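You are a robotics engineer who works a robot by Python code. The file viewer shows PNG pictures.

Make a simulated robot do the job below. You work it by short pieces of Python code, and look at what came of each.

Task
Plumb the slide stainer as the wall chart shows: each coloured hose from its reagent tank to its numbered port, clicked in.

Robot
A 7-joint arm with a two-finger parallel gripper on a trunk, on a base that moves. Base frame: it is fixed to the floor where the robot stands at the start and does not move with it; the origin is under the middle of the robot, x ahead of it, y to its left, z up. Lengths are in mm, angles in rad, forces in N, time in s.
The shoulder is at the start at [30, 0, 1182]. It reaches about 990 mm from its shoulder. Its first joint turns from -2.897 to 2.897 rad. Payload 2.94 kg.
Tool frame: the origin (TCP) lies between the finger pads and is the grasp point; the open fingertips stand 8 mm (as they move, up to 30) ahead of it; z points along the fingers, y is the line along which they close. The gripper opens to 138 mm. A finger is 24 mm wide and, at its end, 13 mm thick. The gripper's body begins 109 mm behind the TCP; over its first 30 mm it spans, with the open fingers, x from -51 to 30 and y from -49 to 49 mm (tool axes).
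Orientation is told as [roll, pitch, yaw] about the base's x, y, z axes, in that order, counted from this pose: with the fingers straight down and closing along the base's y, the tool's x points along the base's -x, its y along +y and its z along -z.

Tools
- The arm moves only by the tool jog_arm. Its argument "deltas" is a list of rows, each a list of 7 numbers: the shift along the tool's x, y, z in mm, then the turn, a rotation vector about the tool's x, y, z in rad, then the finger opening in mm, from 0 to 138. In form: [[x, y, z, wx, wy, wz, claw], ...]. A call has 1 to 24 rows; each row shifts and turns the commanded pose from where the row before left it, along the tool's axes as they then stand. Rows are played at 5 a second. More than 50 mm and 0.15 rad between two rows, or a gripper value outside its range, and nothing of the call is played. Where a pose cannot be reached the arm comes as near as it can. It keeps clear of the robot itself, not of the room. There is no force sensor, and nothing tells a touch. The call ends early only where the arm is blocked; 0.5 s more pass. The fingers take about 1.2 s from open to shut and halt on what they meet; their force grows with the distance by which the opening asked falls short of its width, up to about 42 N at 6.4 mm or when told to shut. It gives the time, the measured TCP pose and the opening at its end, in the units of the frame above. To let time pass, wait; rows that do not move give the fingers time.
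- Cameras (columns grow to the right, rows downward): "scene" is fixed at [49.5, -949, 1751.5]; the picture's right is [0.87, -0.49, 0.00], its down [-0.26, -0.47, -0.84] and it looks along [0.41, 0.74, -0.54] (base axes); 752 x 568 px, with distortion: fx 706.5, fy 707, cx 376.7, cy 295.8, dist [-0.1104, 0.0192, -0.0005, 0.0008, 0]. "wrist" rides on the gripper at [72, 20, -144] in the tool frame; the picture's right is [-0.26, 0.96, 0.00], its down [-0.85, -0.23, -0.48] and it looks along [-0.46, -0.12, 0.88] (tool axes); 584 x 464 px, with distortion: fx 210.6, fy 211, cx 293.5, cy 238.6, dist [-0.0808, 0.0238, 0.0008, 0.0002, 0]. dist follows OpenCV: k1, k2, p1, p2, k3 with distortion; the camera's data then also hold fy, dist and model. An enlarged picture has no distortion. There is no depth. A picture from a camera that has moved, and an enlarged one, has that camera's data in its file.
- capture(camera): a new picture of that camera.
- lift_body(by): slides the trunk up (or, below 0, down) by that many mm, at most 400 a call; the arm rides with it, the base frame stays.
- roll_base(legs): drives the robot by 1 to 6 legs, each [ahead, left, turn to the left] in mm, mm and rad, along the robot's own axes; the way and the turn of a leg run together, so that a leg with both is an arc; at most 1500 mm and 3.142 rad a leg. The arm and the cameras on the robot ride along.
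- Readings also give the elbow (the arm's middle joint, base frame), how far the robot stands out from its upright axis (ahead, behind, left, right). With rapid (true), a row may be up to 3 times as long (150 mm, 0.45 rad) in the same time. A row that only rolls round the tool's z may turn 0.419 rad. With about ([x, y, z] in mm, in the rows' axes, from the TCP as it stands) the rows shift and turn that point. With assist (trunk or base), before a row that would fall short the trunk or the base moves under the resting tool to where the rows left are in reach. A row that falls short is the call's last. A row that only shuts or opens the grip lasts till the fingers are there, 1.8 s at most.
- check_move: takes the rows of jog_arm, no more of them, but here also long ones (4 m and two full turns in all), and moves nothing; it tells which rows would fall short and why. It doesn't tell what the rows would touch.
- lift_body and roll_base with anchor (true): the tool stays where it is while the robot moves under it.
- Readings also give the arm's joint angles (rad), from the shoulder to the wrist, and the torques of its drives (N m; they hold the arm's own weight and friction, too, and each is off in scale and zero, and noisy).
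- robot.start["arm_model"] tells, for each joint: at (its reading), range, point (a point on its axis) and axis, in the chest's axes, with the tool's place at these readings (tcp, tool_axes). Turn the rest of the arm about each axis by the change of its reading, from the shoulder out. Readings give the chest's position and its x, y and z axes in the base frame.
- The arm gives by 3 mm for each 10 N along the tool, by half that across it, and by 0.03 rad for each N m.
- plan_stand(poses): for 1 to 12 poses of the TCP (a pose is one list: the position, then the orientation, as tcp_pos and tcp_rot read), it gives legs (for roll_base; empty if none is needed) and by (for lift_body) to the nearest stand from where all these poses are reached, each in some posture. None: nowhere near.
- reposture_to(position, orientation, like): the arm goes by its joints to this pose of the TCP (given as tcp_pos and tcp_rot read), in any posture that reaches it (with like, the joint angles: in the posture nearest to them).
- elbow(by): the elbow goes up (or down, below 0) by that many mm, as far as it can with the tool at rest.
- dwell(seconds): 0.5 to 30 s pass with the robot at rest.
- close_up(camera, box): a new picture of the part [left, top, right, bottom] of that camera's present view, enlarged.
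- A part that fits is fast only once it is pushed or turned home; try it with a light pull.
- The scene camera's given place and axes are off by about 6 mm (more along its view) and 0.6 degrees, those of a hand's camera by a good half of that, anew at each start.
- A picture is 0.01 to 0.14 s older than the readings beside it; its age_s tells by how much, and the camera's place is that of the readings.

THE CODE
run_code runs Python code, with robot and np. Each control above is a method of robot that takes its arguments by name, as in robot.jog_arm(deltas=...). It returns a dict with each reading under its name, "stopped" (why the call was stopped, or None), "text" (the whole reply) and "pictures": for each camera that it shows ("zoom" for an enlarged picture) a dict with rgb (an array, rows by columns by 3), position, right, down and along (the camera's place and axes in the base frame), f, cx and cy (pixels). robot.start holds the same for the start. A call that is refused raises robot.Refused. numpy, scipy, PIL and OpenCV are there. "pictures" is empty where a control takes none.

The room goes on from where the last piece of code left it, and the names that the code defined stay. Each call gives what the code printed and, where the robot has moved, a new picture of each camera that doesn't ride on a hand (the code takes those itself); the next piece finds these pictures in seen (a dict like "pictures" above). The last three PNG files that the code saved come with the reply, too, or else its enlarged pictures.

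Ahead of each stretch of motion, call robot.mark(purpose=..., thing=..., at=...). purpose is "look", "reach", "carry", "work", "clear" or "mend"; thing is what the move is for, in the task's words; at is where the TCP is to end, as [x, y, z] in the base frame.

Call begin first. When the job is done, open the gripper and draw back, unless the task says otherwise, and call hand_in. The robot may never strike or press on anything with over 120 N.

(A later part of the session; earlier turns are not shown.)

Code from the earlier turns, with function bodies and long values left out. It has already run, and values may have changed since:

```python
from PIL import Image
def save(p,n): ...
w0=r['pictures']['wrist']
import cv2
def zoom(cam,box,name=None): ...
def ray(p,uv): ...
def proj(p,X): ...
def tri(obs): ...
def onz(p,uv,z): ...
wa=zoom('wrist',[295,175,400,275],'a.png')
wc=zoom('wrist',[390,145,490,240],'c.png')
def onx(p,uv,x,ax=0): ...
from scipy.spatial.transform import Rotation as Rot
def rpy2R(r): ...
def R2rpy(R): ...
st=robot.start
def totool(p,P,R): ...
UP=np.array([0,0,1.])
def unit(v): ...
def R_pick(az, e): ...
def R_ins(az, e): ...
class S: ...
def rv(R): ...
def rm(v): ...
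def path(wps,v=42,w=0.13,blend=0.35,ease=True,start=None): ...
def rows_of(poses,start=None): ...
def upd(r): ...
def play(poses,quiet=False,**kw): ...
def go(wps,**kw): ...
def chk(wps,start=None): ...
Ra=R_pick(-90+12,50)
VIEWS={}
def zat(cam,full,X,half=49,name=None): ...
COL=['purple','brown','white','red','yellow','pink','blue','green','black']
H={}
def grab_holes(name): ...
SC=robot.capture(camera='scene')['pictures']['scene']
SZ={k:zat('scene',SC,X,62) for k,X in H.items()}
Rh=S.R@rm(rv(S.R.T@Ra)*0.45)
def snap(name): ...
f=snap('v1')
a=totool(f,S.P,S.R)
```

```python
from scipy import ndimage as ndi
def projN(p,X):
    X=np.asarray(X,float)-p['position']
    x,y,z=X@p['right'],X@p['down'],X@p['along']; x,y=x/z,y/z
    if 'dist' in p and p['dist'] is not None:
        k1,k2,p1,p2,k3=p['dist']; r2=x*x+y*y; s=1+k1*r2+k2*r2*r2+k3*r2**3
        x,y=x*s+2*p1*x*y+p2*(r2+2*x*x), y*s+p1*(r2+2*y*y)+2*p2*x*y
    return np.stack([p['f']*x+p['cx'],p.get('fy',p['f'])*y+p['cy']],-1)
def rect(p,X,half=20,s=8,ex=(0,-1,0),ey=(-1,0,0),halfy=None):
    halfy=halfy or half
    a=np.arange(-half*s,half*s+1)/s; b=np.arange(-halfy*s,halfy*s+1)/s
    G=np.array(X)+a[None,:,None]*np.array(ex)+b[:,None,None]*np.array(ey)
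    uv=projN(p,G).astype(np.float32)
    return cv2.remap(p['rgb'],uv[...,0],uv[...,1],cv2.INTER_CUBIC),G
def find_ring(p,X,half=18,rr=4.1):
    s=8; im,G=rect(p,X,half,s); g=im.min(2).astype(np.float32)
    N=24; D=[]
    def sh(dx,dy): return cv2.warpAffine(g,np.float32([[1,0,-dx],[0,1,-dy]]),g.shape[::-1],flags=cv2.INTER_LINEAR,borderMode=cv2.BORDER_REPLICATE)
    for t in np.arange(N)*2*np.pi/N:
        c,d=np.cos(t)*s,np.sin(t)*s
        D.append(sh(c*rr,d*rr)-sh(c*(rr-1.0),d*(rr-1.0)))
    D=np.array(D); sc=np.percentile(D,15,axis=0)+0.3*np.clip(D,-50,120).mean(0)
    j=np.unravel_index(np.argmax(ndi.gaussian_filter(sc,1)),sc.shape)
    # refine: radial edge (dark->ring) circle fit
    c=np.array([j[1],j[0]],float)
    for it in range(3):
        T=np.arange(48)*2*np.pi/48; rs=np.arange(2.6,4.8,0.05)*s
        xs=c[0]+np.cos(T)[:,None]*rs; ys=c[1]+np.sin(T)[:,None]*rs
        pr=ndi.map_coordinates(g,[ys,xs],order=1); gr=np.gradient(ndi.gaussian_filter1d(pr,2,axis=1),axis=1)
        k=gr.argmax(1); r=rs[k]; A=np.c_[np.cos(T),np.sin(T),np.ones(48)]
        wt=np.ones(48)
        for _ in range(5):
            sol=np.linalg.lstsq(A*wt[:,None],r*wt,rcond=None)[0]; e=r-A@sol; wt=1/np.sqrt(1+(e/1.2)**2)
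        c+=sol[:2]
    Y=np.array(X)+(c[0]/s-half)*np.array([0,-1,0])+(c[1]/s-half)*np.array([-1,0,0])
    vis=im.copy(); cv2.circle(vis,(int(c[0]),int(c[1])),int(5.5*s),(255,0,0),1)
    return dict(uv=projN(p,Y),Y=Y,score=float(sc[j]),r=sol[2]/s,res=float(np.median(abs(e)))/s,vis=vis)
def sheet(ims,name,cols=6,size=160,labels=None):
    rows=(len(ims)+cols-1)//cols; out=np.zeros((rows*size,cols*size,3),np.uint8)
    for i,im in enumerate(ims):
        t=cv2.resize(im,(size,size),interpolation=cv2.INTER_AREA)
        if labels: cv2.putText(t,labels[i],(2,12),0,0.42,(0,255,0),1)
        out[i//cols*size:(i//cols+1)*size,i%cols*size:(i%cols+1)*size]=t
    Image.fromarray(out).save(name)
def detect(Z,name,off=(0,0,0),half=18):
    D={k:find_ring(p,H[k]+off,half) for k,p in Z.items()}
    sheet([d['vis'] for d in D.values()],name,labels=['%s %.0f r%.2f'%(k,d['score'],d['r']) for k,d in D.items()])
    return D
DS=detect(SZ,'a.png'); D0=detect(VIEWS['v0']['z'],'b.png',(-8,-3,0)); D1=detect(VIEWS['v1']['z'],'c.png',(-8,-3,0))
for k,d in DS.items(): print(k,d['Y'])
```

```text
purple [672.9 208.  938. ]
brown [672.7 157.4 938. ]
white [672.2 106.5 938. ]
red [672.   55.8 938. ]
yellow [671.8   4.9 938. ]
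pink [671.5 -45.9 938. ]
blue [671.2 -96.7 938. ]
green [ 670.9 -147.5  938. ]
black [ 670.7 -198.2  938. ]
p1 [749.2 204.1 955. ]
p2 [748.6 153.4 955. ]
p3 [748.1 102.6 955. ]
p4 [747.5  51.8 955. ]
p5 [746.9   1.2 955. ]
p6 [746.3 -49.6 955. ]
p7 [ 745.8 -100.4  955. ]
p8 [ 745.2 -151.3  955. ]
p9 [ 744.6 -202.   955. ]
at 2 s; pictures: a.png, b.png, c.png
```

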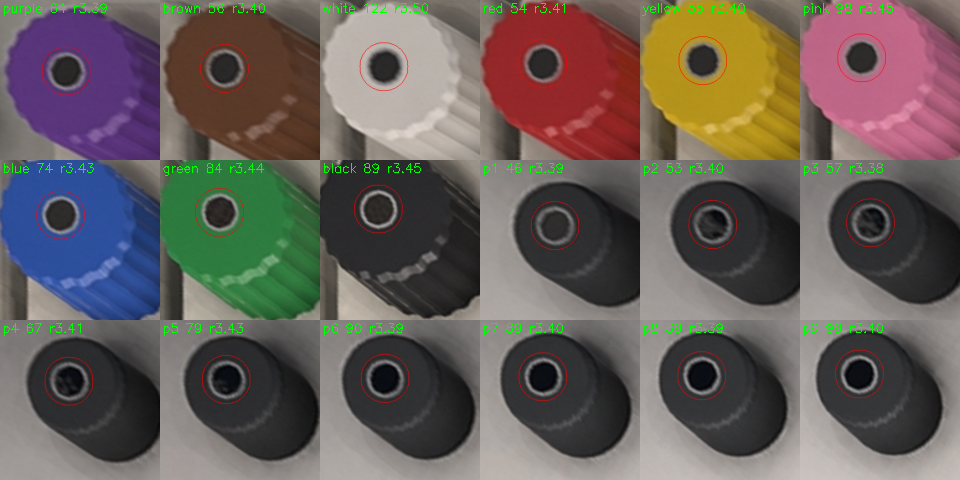

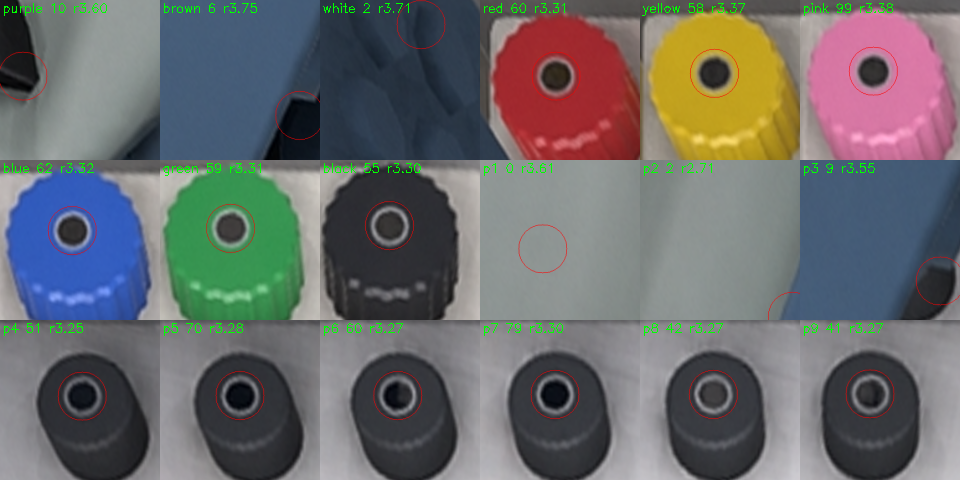

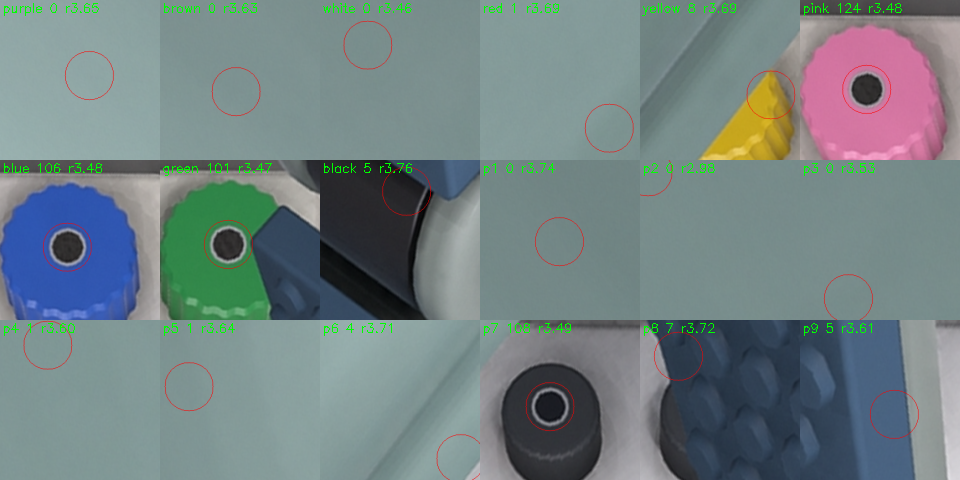

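```python
ORDER=['pink','brown','green','red','purple','black','blue','white','yellow']
T={}
for i,c in enumerate(ORDER):
    x=608-29.*i; off=40*(i%2)
    T[c+'-']=np.array([x,-239+off,856.]); T[c+'+']=np.array([x+5,205+off,856.])
def grab_tips(name):
    V=VIEWS[name]; V['t']={}
    for k,X in T.items():
        u,v=proj(V['full'],X)
        if (X-V['full']['position'])@V['full']['along']>50 and 10<u<574 and 10<v<400: V['t'][k]=zat('wrist',V['full'],X)
grab_tips('v1')
ST={k:zat('scene',SC,X+[5,0,0],62) for k,X in T.items()}
go([([580,-170,965],Ra,30)])
f=snap('v2'); grab_holes('v2'); grab_tips('v2'); save(f,'a.png')
save(VIEWS['v2']['t']['pink-'],'b.png')
D2=detect(VIEWS['v2']['z'],'c.png',(-8,-3,0))
```

```text
t 4.6 tcp [ 580.5 -170.3  966. ] err [ 0.5 -0.3  1. ] rot err [-0.2  0.  -0.3] gap 29.9 q [-0.276, 0.78, -0.37, 1.717, -0.73, 0.679, -1.173]
at 5 s; pictures: scene, a.png, b.png, c.png
```

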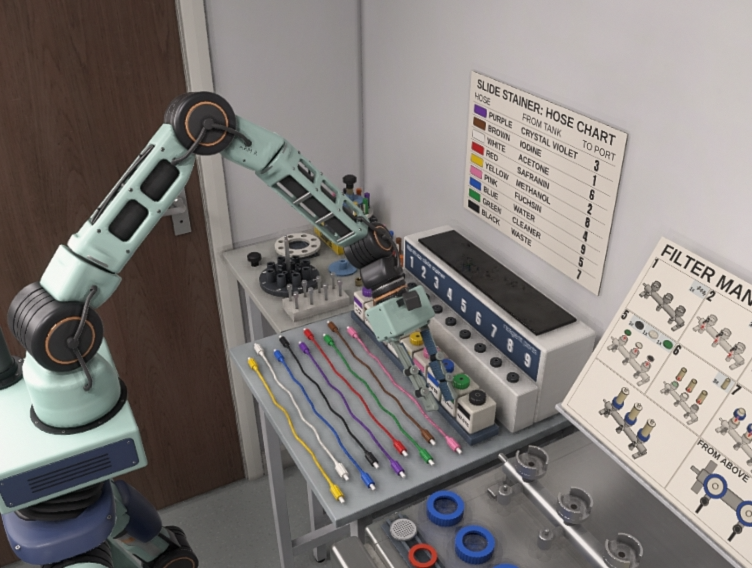

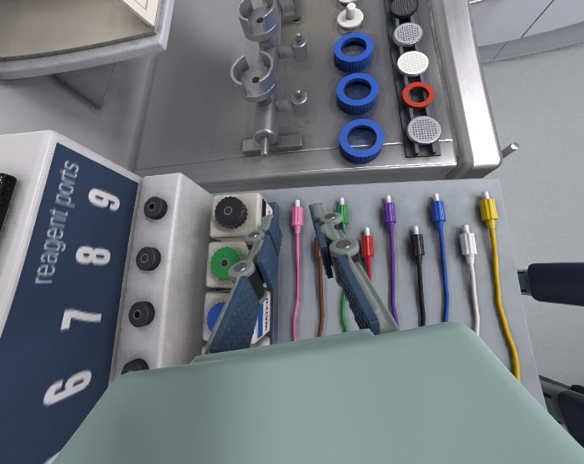

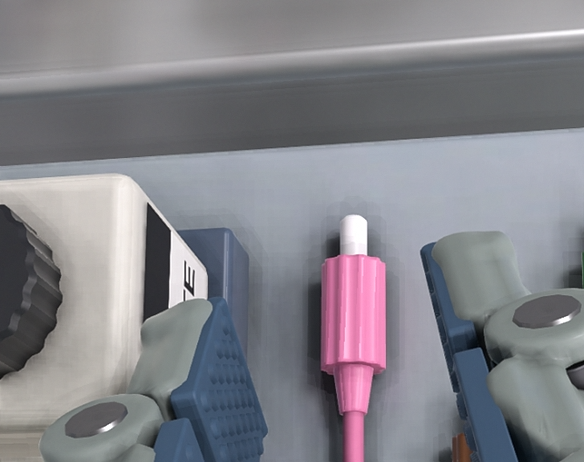

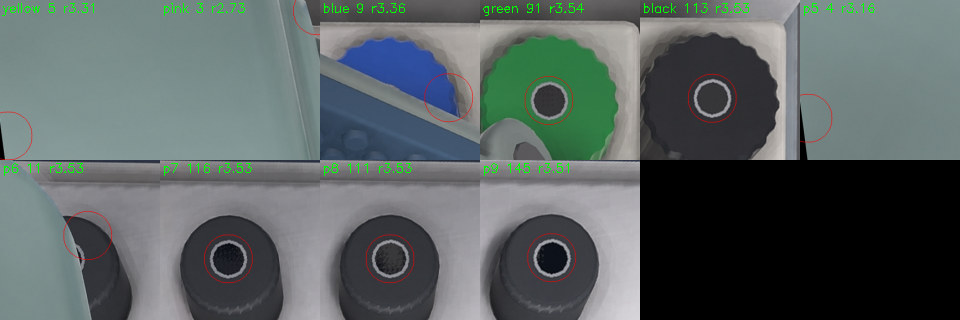

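```python
def find_tip(p,X,n,half=16):
    s=8; d=unit(np.array(X)-p['position']); ex=unit(n-d*(n@d)); ey=np.cross(d,ex)
    im,G=rect(p,X,half,s,ex,ey); g=im.min(2).astype(np.float32); g=ndi.gaussian_filter(g,1)
    bg=np.median(g[:,-60:]); pk=np.percentile(g,99.3); m=g>bg+0.4*(pk-bg)
    m=ndi.binary_opening(m,iterations=4); lab,N=ndi.label(m); best=None
    for i in range(1,N+1):
        ys,xs=np.nonzero(lab==i)
        if len(xs)<500: continue
        xe=np.percentile(xs,99.7)+0.5; sel=(xs>xe-4*s)&(xs<xe-1.0*s)
        yc=ys[sel].mean(); wd=sel.sum()/(3*s)/s
        dd=np.hypot(xe-half*s,yc-half*s)
        if 4<wd<8 and (best is None or dd<best[0]): best=(dd,xe,yc,wd)
    vis=im.copy()
    if best is None: return dict(score=0,r=0,vis=vis)
    _,xe,yc,wd=best; xc=xe-3.0*s
    cv2.circle(vis,(int(xc),int(yc)),int(3*s),(255,0,0),1)
    Y=np.array(X)+(xc/s-half)*ex+(yc/s-half)*ey
    return dict(uv=projN(p,Y),Y=Y,score=pk-bg,r=wd,vis=vis)
def detect_t(Z,name,off=(0,0,0)):
    D={k:find_tip(p,T[k]+off,np.array([0,1. if k[-1]=='+' else -1.,0])) for k,p in Z.items()}
    sheet([d['vis'] for d in D.values()],name,labels=['%s %.0f r%.2f'%(k,d['score'],d['r']) for k,d in D.items()])
    return D
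TS=detect_t(ST,'a.png',(5,0,0)); T1=detect_t(VIEWS['v1']['t'],'b.png',(-4,0,0)); T2=detect_t(VIEWS['v2']['t'],'c.png',(-3,0,0))
VIEWS['v0']['t']={k:(wa if k[-1]=='-' else wc) for k in T}
T0=detect_t(VIEWS['v0']['t'],'/tmp/d.png',(-4,0,0))
print({k:(round(d['r'],1),round(d['score'])) for k,d in T0.items()})
```

```text
{'pink-': (np.float64(5.2), 92), 'pink+': (np.float64(6.7), 37), 'brown-': (np.float64(5.3), 103), 'brown+': (np.float64(5.3), 90), 'green-': (np.float64(5.1), 87), 'green+': (np.float64(5.3), 96), 'red-': (np.float64(5.3), 100), 'red+': (np.float64(5.0), 85), 'purple-': (np.float64(5.1), 86), 'purple+': (np.float64(5.2), 96), 'black-': (np.float64(5.3), 101), 'black+': (np.float64(5.2), 86), 'blue-': (np.float64(5.1), 84), 'blue+': (np.float64(5.2), 101), 'white-': (np.float64(5.3), 102), 'white+': (np.float64(5.7), 148), 'yellow-': (np.float64(4.9), 80), 'yellow+': (np.float64(5.1), 88)}
at 5 s; pictures: b.png, c.png, d.png
```

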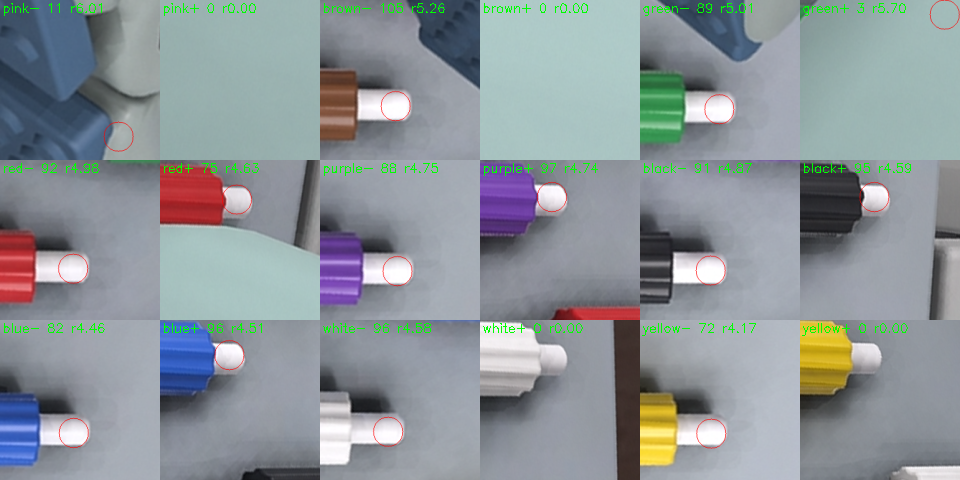

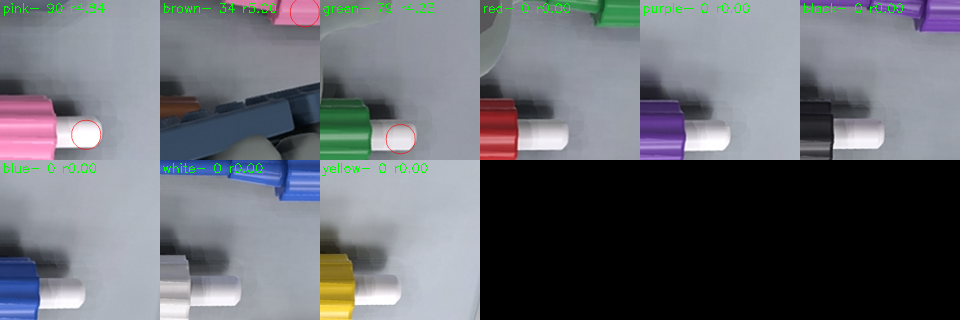

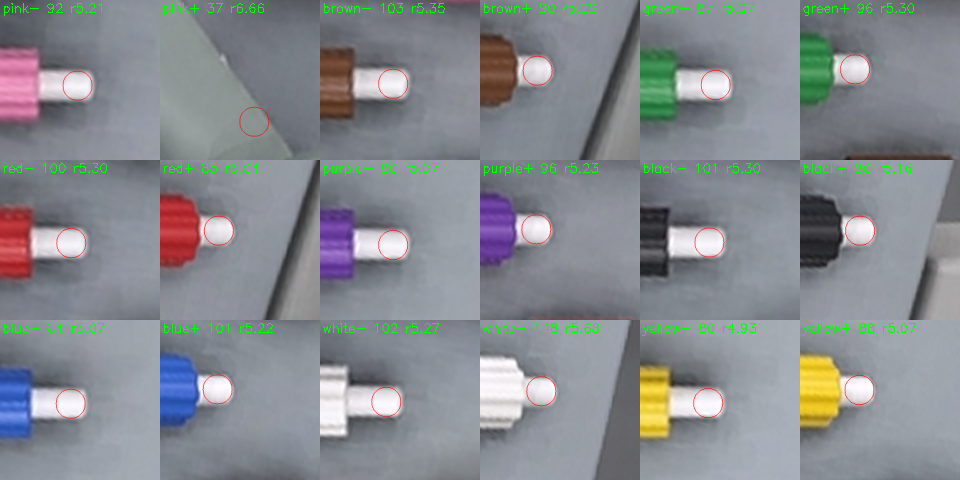

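View /tmp/d.png

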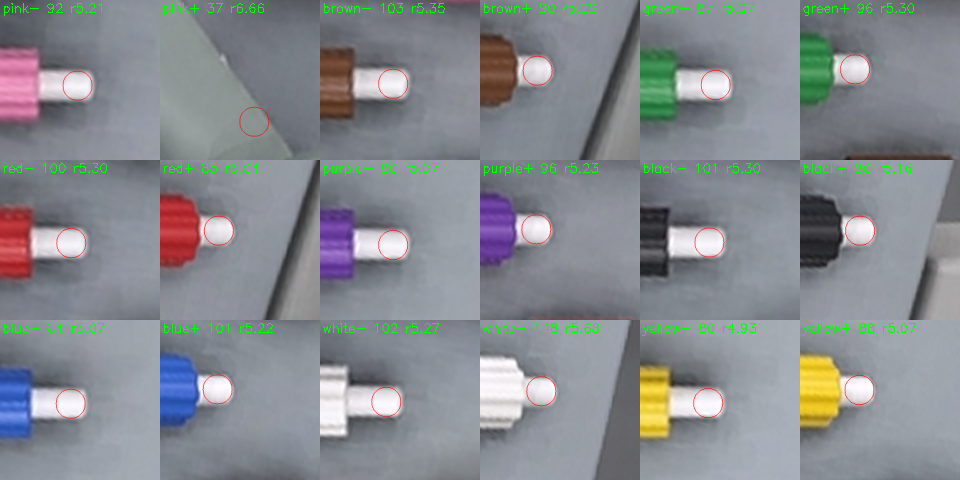

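```python
def find_tip(p,X,n,half=16,r=3.05):
    s=8; d=unit(np.array(X)-p['position']); ex=unit(n-d*(n@d)); ey=np.cross(d,ex)
    im,G=rect(p,X,half,s,ex,ey); g=ndi.gaussian_filter(im.min(2).astype(np.float32),1.5)
    gy,gx=np.gradient(g); pts=[]
    for x in np.arange(-3,1.01,0.5): pts+=[(x,r,0,1),(x,-r,0,-1)]
    rc=2.2
    for t in np.radians([15,35,55,75]):
        for sg_ in(1,-1): pts.append((r-rc+rc*np.cos(t),sg_*(r-rc+rc*np.sin(t)),np.cos(t),sg_*np.sin(t)))
    pts+=[(r,y,1,0) for y in(-0.6,0,0.6)]*2
    def sh(a,dx,dy): return cv2.warpAffine(a,np.float32([[1,0,-dx],[0,1,-dy]]),a.shape[::-1],flags=cv2.INTER_LINEAR)
    D=np.array([sh(-(gx*nx+gy*ny).astype(np.float32),x*s,y*s) for x,y,nx,ny in pts])
    sc=(np.sign(D)*np.sqrt(abs(D))).mean(0)*np.clip((ndi.gaussian_filter(g,6)-100)/60,0,1)
    j=np.unravel_index(np.argmax(sc),sc.shape); vis=im.copy()
    cv2.circle(vis,(int(j[1]),int(j[0])),int(3*s),(255,0,0),1)
    Y=np.array(X)+(j[1]/s-half)*ex+(j[0]/s-half)*ey
    return dict(uv=projN(p,Y),Y=Y,score=sc[j]*40,r=0,vis=vis)
T0=detect_t(VIEWS['v0']['t'],'/tmp/d.png',(-4,0,0))
TS=detect_t(ST,'a.png',(5,0,0)); T1=detect_t(VIEWS['v1']['t'],'b.png',(-4,0,0)); T2=detect_t(VIEWS['v2']['t'],'c.png',(-3,0,0))
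print({k:round(d['score']) for k,d in T0.items()})
```

```text
{'pink-': 139, 'pink+': 25, 'brown-': 141, 'brown+': 137, 'green-': 142, 'green+': 140, 'red-': 138, 'red+': 131, 'purple-': 140, 'purple+': 145, 'black-': 146, 'black+': 132, 'blue-': 141, 'blue+': 148, 'white-': 152, 'white+': 138, 'yellow-': 145, 'yellow+': 141}
at 5 s; pictures: a.png, b.png, c.png
```

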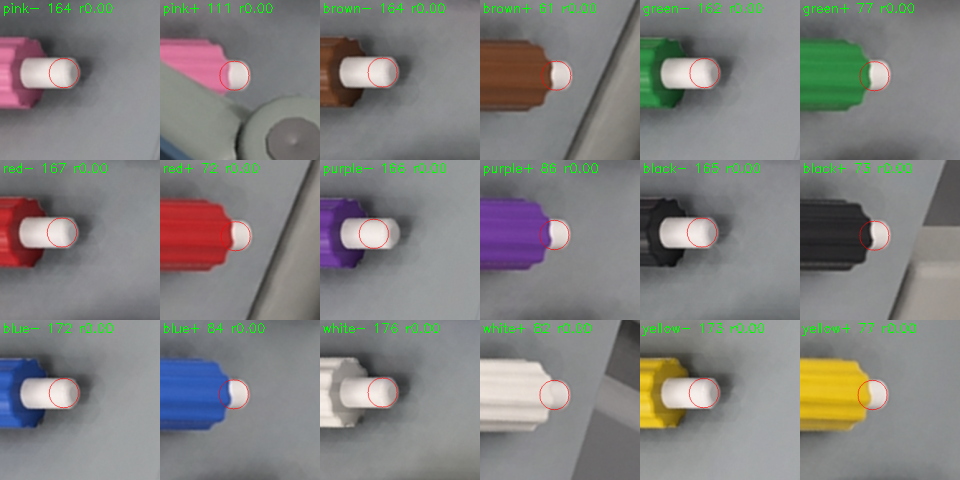

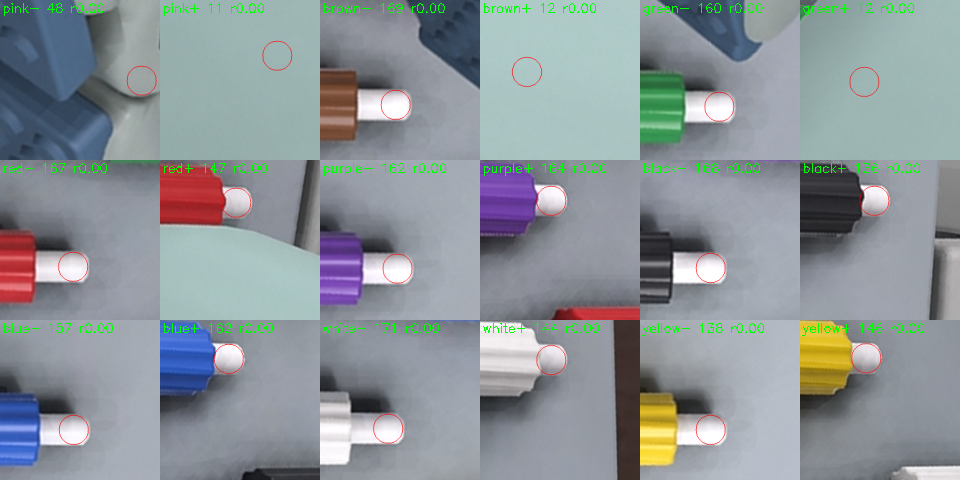

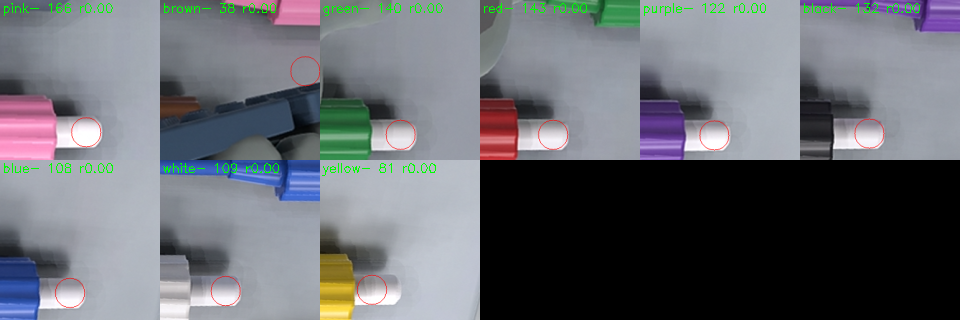

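```python
from scipy.optimize import least_squares
def camR(p):
    M=np.column_stack([p['right'],p['down'],p['along']]); U,_,Vt=np.linalg.svd(M); return U@Vt
def nrm(p,uv):
    o,d=ray(p,uv); d=camR(p).T@d; return d[:2]/d[2]
OBS=[]; CAM={'scene':(np.array(SC['position'],float),camR(SC))}
def addobs(view,Z,D,thr,sig,skip=()):
    if view!='scene': f=VIEWS[view]['full']; CAM[view]=(np.array(f['position'],float),camR(f))
    for k,d in D.items():
        if d['score']>thr and k not in skip: OBS.append((view,k,nrm(Z[k],d['uv']),sig))
addobs('scene',SZ,DS,35,0.12); addobs('v0',VIEWS['v0']['z'],D0,35,0.15); addobs('v1',VIEWS['v1']['z'],D1,35,0.12); addobs('v2',VIEWS['v2']['z'],D2,35,0.12)
addobs('scene',ST,TS,60,0.4,['purple-']); addobs('v0',VIEWS['v0']['t'],T0,100,0.4); addobs('v1',VIEWS['v1']['t'],T1,100,0.4); addobs('v2',VIEWS['v2']['t'],T2,100,0.4)
TK=list(T); EXTRA=[]
def BA(sp=0.4,sr=0.0015,verbose=True):
    views=[v for v in CAM if v!='scene']
    def unpack(x):
        w=x[:6]; s=x[6:12]; h=x[12:24]; zt=x[24]; t=x[25:25+2*len(TK)].reshape(-1,2); vv=x[25+2*len(TK):].reshape(-1,6)
        pts={}
        for i,c in enumerate(COL): pts[c]=np.array([h[0]+h[3]*(i-4),h[1]+h[4]*(i-4),h[2]+h[5]*(i-4)])
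        for i in range(9): pts['p%d'%(i+1)]=np.array([h[6]+h[9]*(i-4),h[7]+h[10]*(i-4),h[8]+h[11]*(i-4)])
        for k,q in zip(TK,t): pts[k]=np.array([q[0],q[1],zt])
        cams={'scene':(CAM['scene'][0]+CAM['scene'][1]@s[:3],CAM['scene'][1]@rm(s[3:]*1e-3))}
        for v,e in zip(views,vv):
            o,Rc=CAM[v]; piv=o+Rc[:,2]*157; dR=rm(e[3:]*1e-3)
            o=piv+dR@(o-piv)+e[:3]; Rc=dR@Rc
            cams[v]=(o+Rc@w[:3],Rc@rm(w[3:]*1e-3))
        return w,s,h,vv,pts,cams
    def res(x):
        w,s,h,vv,pts,cams=unpack(x); r=[]
        for v,k,xy,sig in OBS:
            o,Rc=cams[v]; q=Rc.T@(pts[k]-o); r+=list((q[:2]-xy*q[2])/sig)
        r+=list(w[:3]/2.5)+list(w[3:]/4.5)+list(s[:3]/[4,4,8])+list(s[3:]/8)+[h[5]/0.005,h[11]/0.005]
        r+=list((vv[:,:3]/sp).ravel())+list((vv[:,3:]*1e-3/sr).ravel())
        for fn in EXTRA: r+=list(fn(w,s,pts,cams))
        return np.array(r)
    x0=np.r_[np.zeros(12),668,0,938,0,-50.8,0,743,0,955,0,-50.8,0,856,np.array([T[k][:2] for k in TK]).ravel(),np.zeros(6*len(views))]
    so=least_squares(res,x0,loss='soft_l1',f_scale=2); w,s,h,vv,pts,cams=unpack(so.x)
    sd=np.sqrt(np.diag(np.linalg.inv(so.jac.T@so.jac)))
    S.w,S.s,S.pts,S.cams=w,s,pts,cams
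    if verbose:
        with np.printoptions(precision=2):
            print('rms',np.sqrt(np.mean(so.fun[:2*len(OBS)]**2)),'wrist',w,sd[:6],'\nscene',s,'\nholes',h,'\nsd',sd[12:25],'ztip',so.x[24]); print(dict(zip(views,vv)))
BA()
for k in TK: print(k,S.pts[k])
```

```text
rms 0.30126967511277114 wrist [-1.04 -0.3   0.28  2.55  1.08 -3.46] [0.73 0.76 2.18 1.54 1.24 2.51] 
scene [-5.87  0.11  6.81 -3.36 -5.57  4.45] 
holes [649.76  -3.25 945.03  -0.17 -49.87  -0.   723.8   -6.6  960.96  -0.47 -49.87   0.  ] 
sd [1.09 0.93 2.1  0.13 0.09 0.   1.19 1.04 2.12 0.13 0.09 0.   2.11] ztip 864.0237418143474
{'v0': array([-0.11, -0.1 ,  0.26, -0.4 ,  0.18,  1.65]), 'v1': array([ 0.16,  0.09, -0.94,  0.01,  0.35, -0.11]), 'v2': array([-0.01, -0.03,  0.41,  0.28, -0.5 , -0.98])}
pink- [ 594.1 -237.6  864. ]
pink+ [595.5 192.1 864. ]
brown- [ 565.8 -197.5  864. ]
brown+ [567.1 232.1 864. ]
green- [ 537.3 -237.5  864. ]
green+ [538.7 192.3 864. ]
red- [ 509.  -197.4  864. ]
red+ [510.4 232.4 864. ]
purple- [ 480.4 -237.3  864. ]
purple+ [481.9 192.6 864. ]
black- [ 452.1 -197.2  864. ]
black+ [453.5 232.7 864. ]
blue- [ 423.6 -237.1  864. ]
blue+ [424.9 192.8 864. ]
white- [ 395.2 -197.   864. ]
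white+ [396.6 232.8 864. ]
yellow- [ 366.7 -236.8  864. ]
yellow+ [368.1 193.1 864. ]
at 5 s; pictures: none, as the robot has not moved
```

```python
def corr(p,cam):
    q=dict(p); Rc=camR(p); w=S.w if cam=='wrist' else S.s
    q['position']=np.array(p['position'],float)+Rc@w[:3]; Rc=Rc@rm(w[3:]*1e-3)
    q['right'],q['down'],q['along']=Rc.T; return q
def up(p,name,box,k=3):
    l,t,r,b=box; im=cv2.resize(p['rgb'][t:b,l:r],None,fx=k,fy=k,interpolation=cv2.INTER_CUBIC)
    for x in range((l//20+1)*20,r,20): cv2.line(im,(int((x-l+.5)*k),0),(int((x-l+.5)*k),6),(255,255,0),1); cv2.putText(im,str(x),(int((x-l)*k)-10,18),0,0.35,(255,255,0),1)
    for y in range((t//20+1)*20,b,20): cv2.line(im,(0,int((y-t+.5)*k)),(6,int((y-t+.5)*k)),(255,255,0),1); cv2.putText(im,str(y),(8,int((y-t)*k)+4),0,0.35,(255,255,0),1)
    Image.fromarray(im).save(name)
fs=zat('scene',SC,S.mP+S.mR@[0,0,15],62,'c.png'); fw=zoom('wrist',[245,190,343,268])
up(fs,'a.png',(260,170,500,400),4); up(fw,'b.png',(20,50,260,300),4); save(fw,'c.png')
```

```text
at 5 s; pictures: a.png, b.png, c.png
```

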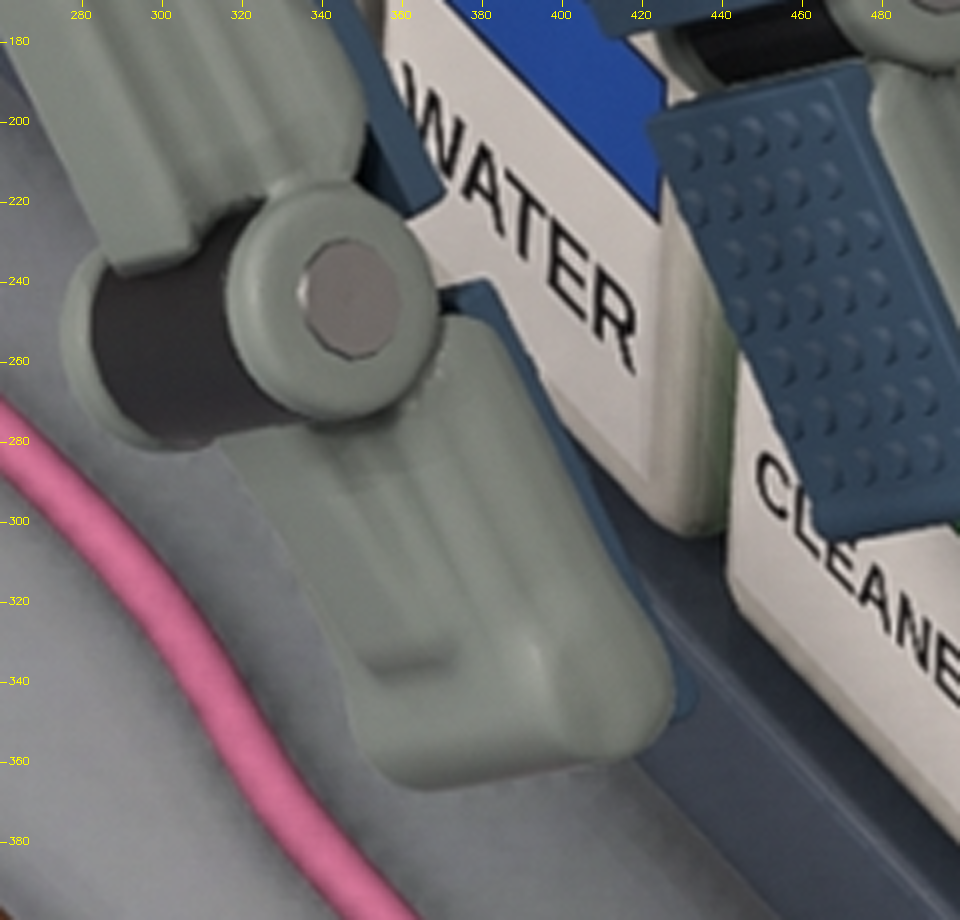

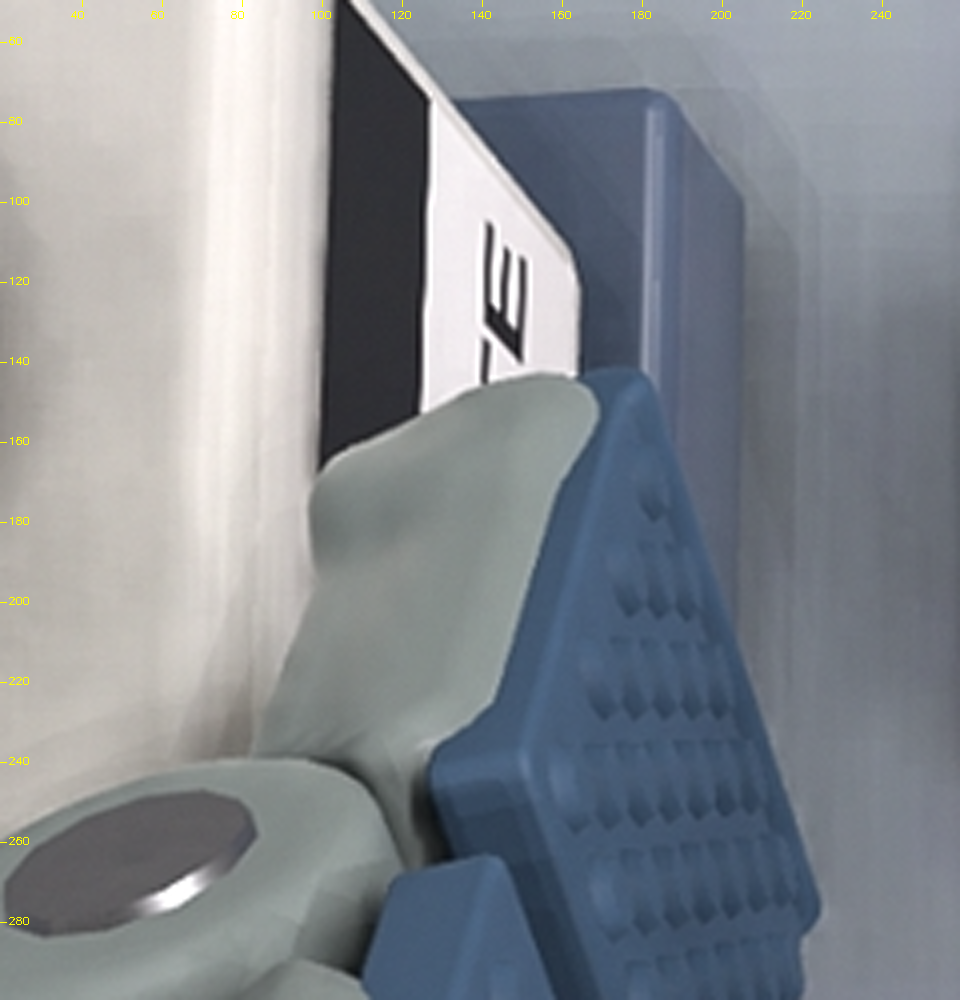

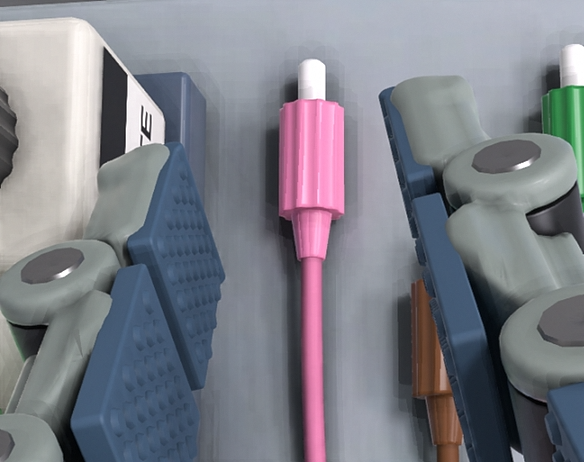

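```python
MP=np.array([72,20,-144.]); _al=unit([-0.4597,-0.1243,0.8793]); _r=unit([-0.2610,0.9653,0]); _r=unit(_r-_al*(_al@_r)); MR=np.column_stack([_r,np.cross(_al,_r),_al])
np.set_printoptions(precision=2)
for v,V in VIEWS.items():
    a=totool(V['full'],V['P'],V['R']); print(v,a['position'],np.degrees(rv(camR(a)@MR.T)))
def tcp_from_cam(p):
    R=camR(p)@MR.T; return np.array(p['position'],float)-R@MP,R
Pc,Rc_=tcp_from_cam(fw); print(Pc,S.mP,S.P)
def withcam(p,v):
    q=dict(p); q['position']=S.cams[v][0]; q['right'],q['down'],q['along']=S.cams[v][1].T; return q
up(fs,'a.png',(400,120,580,320),4)
A=totool(corr(fw,'wrist'),Pc,Rc_)
for nm,Bw in(('nom',corr(fw,'wrist')),('ba',withcam(fw,'v2'))):
    for a,b in(((504,156),(347.3,244.2)),((52,265.5),(493,162)),((222,277),(464,302)),((152,241),(469,188))):
        X,e=tri([(Bw,a),(corr(fs,'scene'),b)]); print(nm,Rc_.T@(X-Pc),e)
B=withcam(fw,'v2')
print([onz(B,uv,864) for uv in[(312,59),(312,104),(312,215),(313,259),(279,160),(345,160),(298,82),(326,82),(302,330),(324,330)]])
print('tray',onz(B,(206,110),857),onz(B,(206,160),857),'tank',onz(B,(165,130),874))
```

```text
v0 [  70.74   19.71 -143.95] [0.07 0.1  0.21]
v1 [  72.52   18.81 -144.89] [-0.    0.01  0.01]
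v2 [  72.88   18.93 -142.76] [-0.06 -0.04 -0.  ]
[ 581.69 -171.45  965.58] [ 580.5 -170.3  966. ] [ 580. -170.  965.]
nom [11.27 29.36 -5.63] [0.1, 0.1]
nom [ 10.8  -28.13  -4.64] [0.3, 0.3]
nom [-13.36 -14.89  30.25] [0.1, 0.1]
nom [ 10.02 -16.27  -1.71] [0.5, 0.5]
ba [11.39 29.42 -5.65] [0.2, 0.2]
ba [ 10.95 -28.13  -4.66] [0.4, 0.4]
ba [-13.25 -14.88  30.24] [0.1, 0.1]
ba [ 10.16 -16.25  -1.72] [0.5, 0.5]
[array([ 594.05, -241.  ,  864.  ]), array([ 594.07, -230.51,  864.  ]), array([ 594.11, -205.26,  864.  ]), array([ 593.91, -195.49,  864.  ]), array([ 601.42, -218.01,  864.  ]), array([ 586.82, -217.31,  864.  ]), array([ 597.2, -235.8,  864. ]), array([ 590.93, -235.43,  864.  ]), array([ 596.31, -180.07,  864.  ]), array([ 591.57, -179.95,  864.  ])]
tray [ 619.75 -232.93  857.  ] [ 619.57 -220.97  857.  ] tank [ 624.67 -222.87  874.  ]
at 5 s; pictures: a.png
```

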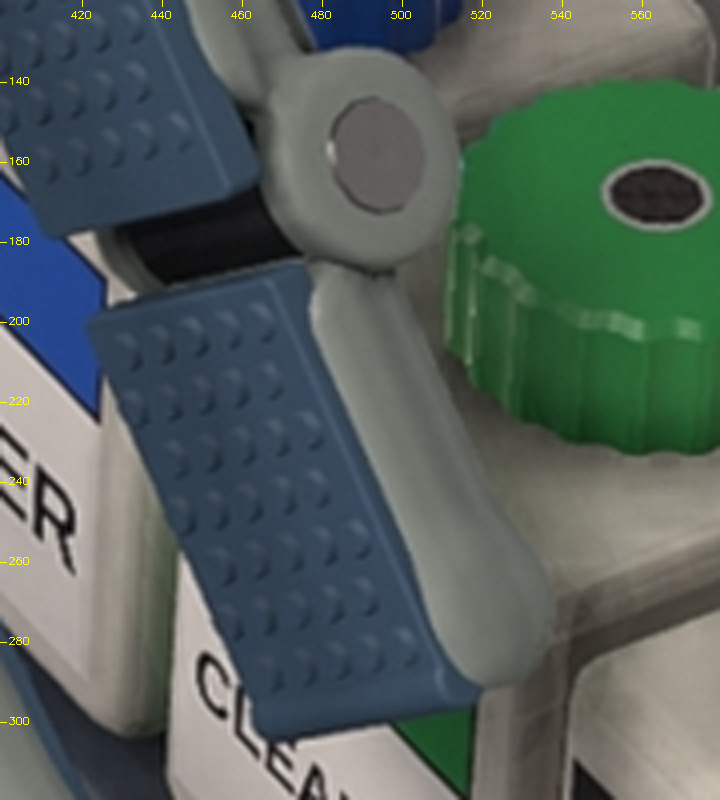

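```python
ZT=856.8; RB=7.3; CX=-1.3; CY=0.4; TIP=30.0
def finger_pts(g):
    h=g/2; P=[]
    for sg in(1,-1):
        prof=[(h,TIP),(h+4,TIP),(h+8,TIP),(h+11.5,TIP-1.5),(h+13,TIP-5),(h+13,15),(h+13,5),(h,15),(h,0),(h,-20),(h,-38),(h+18,-20),(h+18,-30)]
        for x in(-12,-6,0,6,12): P+=[(x,sg*y,z) for y,z in prof]
        for (yc,zc,r,wx) in((h+14,-5,8,12.5),(h+15,-42,9.5,14)):
            for t in np.arange(12)*np.pi/6:
                P+=[(x,sg*(yc+r*np.cos(t)),zc+r*np.sin(t)) for x in(-wx,0,wx)]
        for t in np.linspace(0.2,1,5): P+=[(x,sg*((h+15)*(1-t)+34*t+8),-42-67*t) for x in(-12,12)]
        for z in(-109,-125,-140,-165): P+=[(x,sg*49,z) for x in(-30,0,30)]+[(-51,sg*20,z)]
    return np.array(P,float)+[CX,CY,0]
def boxd(X,lo,hi):
    d=np.maximum(np.array(lo)-X,X-np.array(hi)); return np.linalg.norm(np.maximum(d,0),axis=1)+np.minimum(d.max(1),0)
def clear(P,R,g):
    X=P+finger_pts(g)@R.T
    return dict(table=X[:,2].min()-ZT,tray=boxd(X,[619.7,-236,800],[700,230,874]).min(),tank=boxd(X,[625,-225,800],[700,219,932]).min(),cap=boxd(X,[633.5,-219,800],[667,213,945]).min(),
      shelf=boxd(X,[703,-243,800],[760,230,950]).min(),body=boxd(X,[745,-245,800],[900,232,1025]).min())
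def grasp_pose(tip,az,e,yaw=0,lean=0,a=None,h0=0.7,side=0):
    # tip: very end of the nipple; az: nipple azimuth; returns TCP pose
    n=np.array([np.cos(np.radians(az)),np.sin(np.radians(az)),0])
    if a is None: a=24*np.sin(np.radians(e))+3
    R=R_pick(az+yaw,e); n2=np.array([np.cos(np.radians(az+yaw)),np.sin(np.radians(az+yaw)),0])
    R=rm(n2*np.radians(lean))@R
    C=np.array(tip,float)-n*(10.8+a); C[2]=ZT+h0; C=C+side*np.cross(UP,n2)
    return C-R@[-12+CX,CY,TIP],R
tipP=np.array([594.1,-241,864])
for e in(42,50):
  for yaw in(0,10,18):
    for lean in(0,6,10):
        g=22+yaw*0.2
        P_,R_=grasp_pose(tipP,-90,e,yaw,lean,h0=0.5+lean*0.3,side=-1)
        print(e,yaw,lean,{k:round(float(v),1) for k,v in clear(P_,R_,g).items()})
```

```text
42 0 0 {'table': 0.5, 'tray': 1.7, 'tank': -5.3, 'cap': -8.1, 'shelf': 60.9, 'body': 102.9}
42 0 6 {'table': 0.3, 'tray': 3.1, 'tank': 1.5, 'cap': -0.0, 'shelf': 69.5, 'body': 111.5}
42 0 10 {'table': 0.2, 'tray': 3.5, 'tank': 3.4, 'cap': 6.4, 'shelf': 75.5, 'body': 117.5}
42 10 0 {'table': 0.5, 'tray': 0.5, 'tank': 0.1, 'cap': 8.6, 'shelf': 78.1, 'body': 116.7}
42 10 6 {'table': 0.2, 'tray': 2.6, 'tank': 4.5, 'cap': 13.0, 'shelf': 82.5, 'body': 124.5}
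42 10 10 {'table': 0.0, 'tray': 3.6, 'tank': 7.4, 'cap': 15.9, 'shelf': 85.4, 'body': 127.4}
42 18 0 {'table': 0.5, 'tray': 0.0, 'tank': 1.7, 'cap': 10.2, 'shelf': 79.7, 'body': 121.7}
42 18 6 {'table': 0.1, 'tray': 2.0, 'tank': 5.7, 'cap': 14.2, 'shelf': 83.7, 'body': 125.7}
42 18 10 {'table': -0.1, 'tray': 3.3, 'tank': 7.4, 'cap': 15.9, 'shelf': 85.4, 'body': 127.4}
50 0 0 {'table': 0.5, 'tray': 2.6, 'tank': -3.7, 'cap': 1.6, 'shelf': 60.9, 'body': 102.9}
50 0 6 {'table': 0.3, 'tray': 3.1, 'tank': 1.8, 'cap': 10.3, 'shelf': 71.6, 'body': 113.1}
50 0 10 {'table': 0.2, 'tray': 3.6, 'tank': 4.0, 'cap': 12.5, 'shelf': 79.1, 'body': 120.1}
50 10 0 {'table': 0.5, 'tray': 0.1, 'tank': -1.0, 'cap': 7.5, 'shelf': 77.0, 'body': 113.6}
50 10 6 {'table': 0.2, 'tray': 2.2, 'tank': 3.6, 'cap': 12.1, 'shelf': 81.6, 'body': 123.6}
50 10 10 {'table': 0.0, 'tray': 3.4, 'tank': 6.8, 'cap': 15.3, 'shelf': 84.8, 'body': 126.8}
50 18 0 {'table': 0.5, 'tray': -1.3, 'tank': -0.1, 'cap': 8.4, 'shelf': 77.9, 'body': 119.9}
50 18 6 {'table': 0.1, 'tray': 0.9, 'tank': 4.2, 'cap': 12.7, 'shelf': 82.2, 'body': 124.2}
50 18 10 {'table': -0.1, 'tray': 2.7, 'tank': 6.2, 'cap': 14.7, 'shelf': 84.2, 'body': 126.2}
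at 5 s; pictures: none, as the robot has not moved
```

```python
E=43
P1,R1=grasp_pose(tipP,-90,E,8,8,h0=18,side=-1.5)
print(clear(P1,R1,24))
go([(P1+[-6,4,30],R1,24),(P1,R1,24)])
f=snap('v3'); grab_holes('v3'); grab_tips('v3'); save(f,'a.png')
fw=zoom('wrist',[245,190,343,268],'b.png'); fs=zat('scene',SC,S.mP+S.mR@[0,0,15],62,'c.png')
print(tcp_from_cam(f)[0]-S.P, np.degrees(rv(tcp_from_cam(f)[1]@S.R.T)))
```

```text
{'table': np.float64(15.216537980798648), 'tray': np.float64(6.680474925654316), 'tank': np.float64(5.893204705889275), 'cap': np.float64(14.393204705889275), 'shelf': np.float64(83.89320470588927), 'body': np.float64(125.89320470588927)}
t 5.8 tcp [ 587.9 -198.3  904.7] err [ 0.84  0.53 -0.05] rot err [-0.    0.36  0.  ] gap 24.0 q [-0.394, 1.0, -0.546, 1.723, -0.84, 0.497, -0.791]
[ 2.03 -0.97  0.17] [ 0.03  0.41 -0.09]
at 6 s; pictures: scene, a.png, b.png, c.png
```

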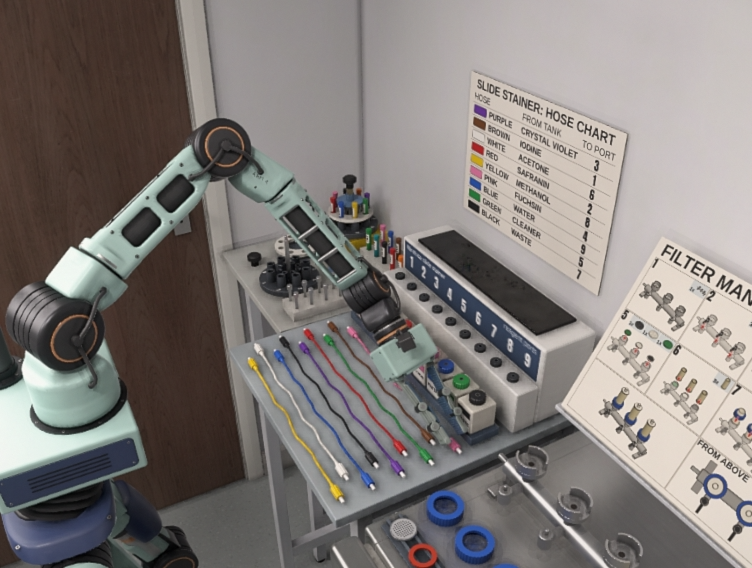

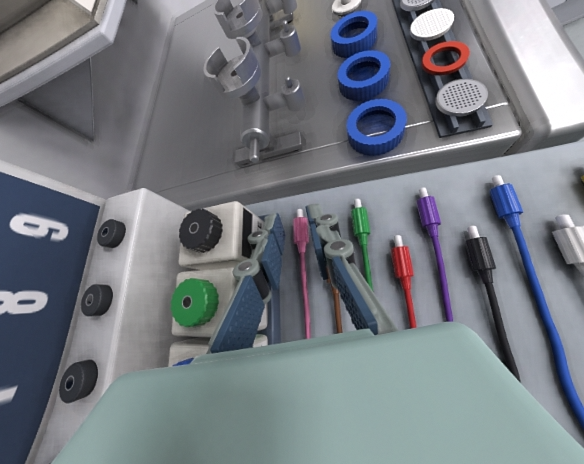

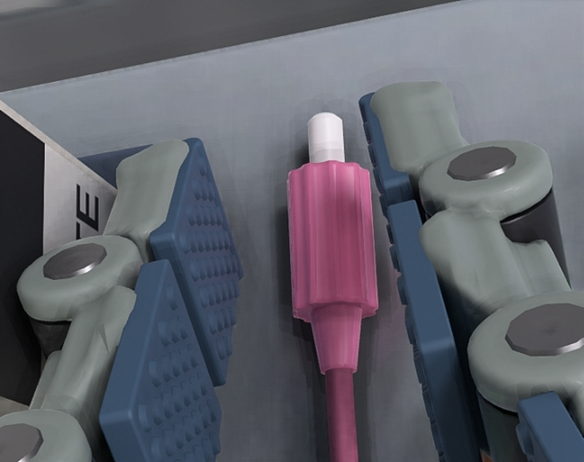

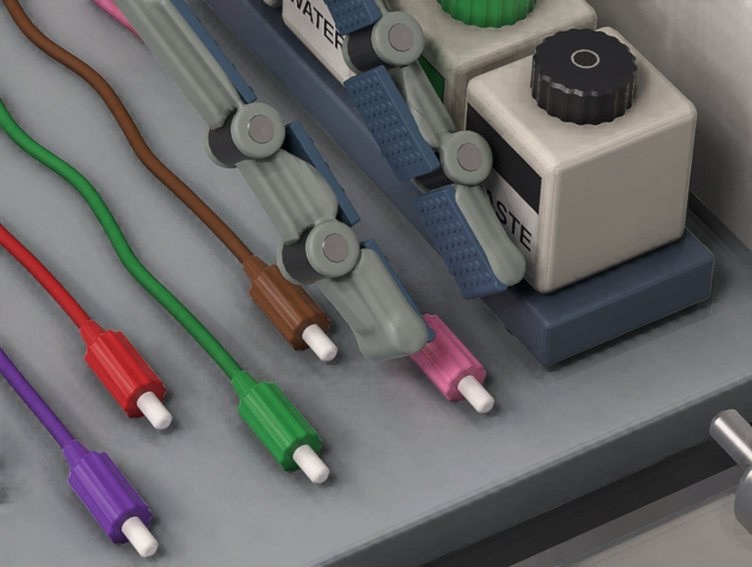

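```python
for k in H: H[k]=S.pts[k].copy()
for k in T: T[k]=S.pts[k].copy()
def addview(v,skip=(),tips=True):
    V=VIEWS[v]; Z={k:corr(p,'wrist') for k,p in V['z'].items()}
    D=detect(Z,'a.png',half=12); addobs(v,V['z'],D,35,0.12,skip)
    if tips:
        Z={k:corr(p,'wrist') for k,p in V['t'].items()}
        D=detect_t(Z,'b.png'); addobs(v,V['t'],D,100,0.4,skip)
addview('v3'); BA()
for k in H: H[k]=S.pts[k].copy()
for k in T: T[k]=S.pts[k].copy()
print(T['pink-'])
Pc,Rc_=tcp_from_cam(fw)
for a,b in(((482,163),(336,247)),((76,262),(467,157)),((242,274),(464,298)),((546,330),(260,129))):
    X,e=tri([(withcam(fw,'v3'),a),(corr(fs,'scene'),b)]); print(X,Rc_.T@(X-Pc),S.R.T@(X-S.P),e)
print('cmd corner',S.P+S.R@[-12+CX,-12+CY,TIP])
```

```text
rms 0.2986285082773798 wrist [-1.16 -0.06 -0.6   2.63  1.1  -3.73] [0.63 0.64 1.83 1.29 1.11 2.27] 
scene [-5.45 -0.46  5.   -3.37 -5.86  4.3 ] 
holes [650.14  -2.83 945.21  -0.16 -49.94  -0.   724.32  -6.15 961.14  -0.46 -49.95   0.  ] 
sd [0.98 0.81 1.69 0.12 0.08 0.   1.05 0.9  1.7  0.12 0.08 0.   1.7 ] ztip 864.1100000162103
{'v0': array([-0.13, -0.12,  0.33, -0.29,  0.03,  1.79]), 'v1': array([ 0.24,  0.15, -1.11,  0.06,  0.2 ,  0.01]), 'v2': array([ 0.27, -0.22,  0.08,  0.21, -0.56, -0.88]), 'v3': array([-0.35,  0.15,  0.29, -0.2 , -0.1 , -0.21])}
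[ 594.49 -237.62  864.11]
[ 561.57 -206.55  914.32] [11.51 26.7  -6.79] [12.41 24.72 -5.96] [0.1, 0.1]
[ 611.79 -199.35  921.15] [ 11.4  -24.49  -7.  ] [ 12.09 -26.46  -5.86] [0.2, 0.2]
[ 606.19 -209.97  876.41] [-13.65 -11.64  29.78] [-12.95 -13.29  30.81] [0.0, 0.0]
[ 553.23 -178.12  940.88] [ 11.15  27.5  -46.56] [ 12.09  25.29 -45.74] [0.3, 0.3]
cmd corner [ 604.38 -209.39  876.47]
at 6 s; pictures: a.png, b.png
```

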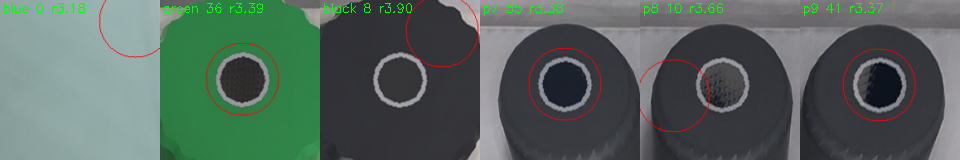

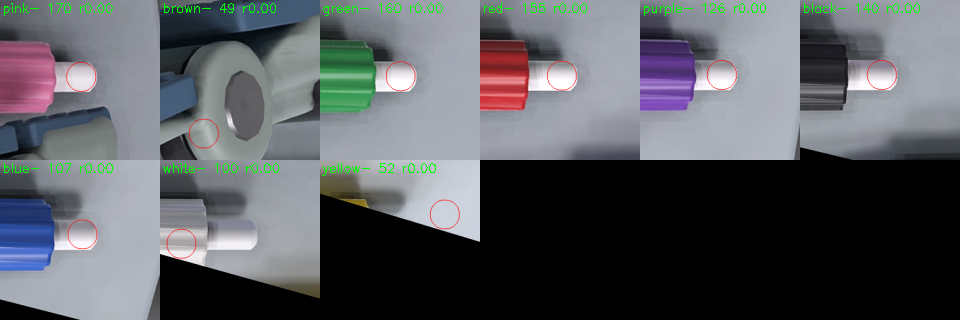

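```python
off=np.array([-1.8,0.6,0.0]); tipP=np.array([594.5,-240.7,864]); ZT=856.9
P2,R2=grasp_pose(tipP,-90,E,8,7,h0=3.2,side=-1.5); P3,R3=grasp_pose(tipP,-90,E,8,0,h0=0.5,side=-4.5)
print(clear(P2,R2,24),clear(P3,R3,20))
ps=path([(P2+off,R2,24)],v=9)+path([(P3+off,R3,20)],v=6,w=0.07,ease=False,start=(P2+off,R2,24))
ps+=[ps[-1],(P3+off,R3,0)]
play(ps)
f=snap('v4'); print(tcp_from_cam(f)[0]-S.P, np.degrees(rv(tcp_from_cam(f)[1]@S.R.T)))
fw=zoom('wrist',[245,190,343,268],'b.png'); fs=zat('scene',SC,S.mP+S.mR@[0,0,15],62,'c.png')
```

```text
{'table': np.float64(0.7626131318970693), 'tray': np.float64(2.993764221355832), 'tank': np.float64(4.847408793005798), 'cap': np.float64(13.347408793005798), 'shelf': np.float64(82.8474087930058), 'body': np.float64(124.8474087930058)} {'table': np.float64(0.5), 'tray': np.float64(4.735197081428802), 'tank': np.float64(4.504657046780835), 'cap': np.float64(10.789637815014316), 'shelf': np.float64(78.21584014830606), 'body': np.float64(116.59468821783969)}
t 8.1 tcp [ 587.5 -198.7  889.1] err [ 0.65 -0.94  1.51] rot err [-0.1   0.03 -0.18] gap 12.6 q [-0.312, 1.042, -0.442, 1.611, -0.791, 0.646, -0.953]
[ 1.36 -1.97  1.23] [-0.1   0.01 -0.2 ]
at 8 s; pictures: scene, b.png, c.png
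```

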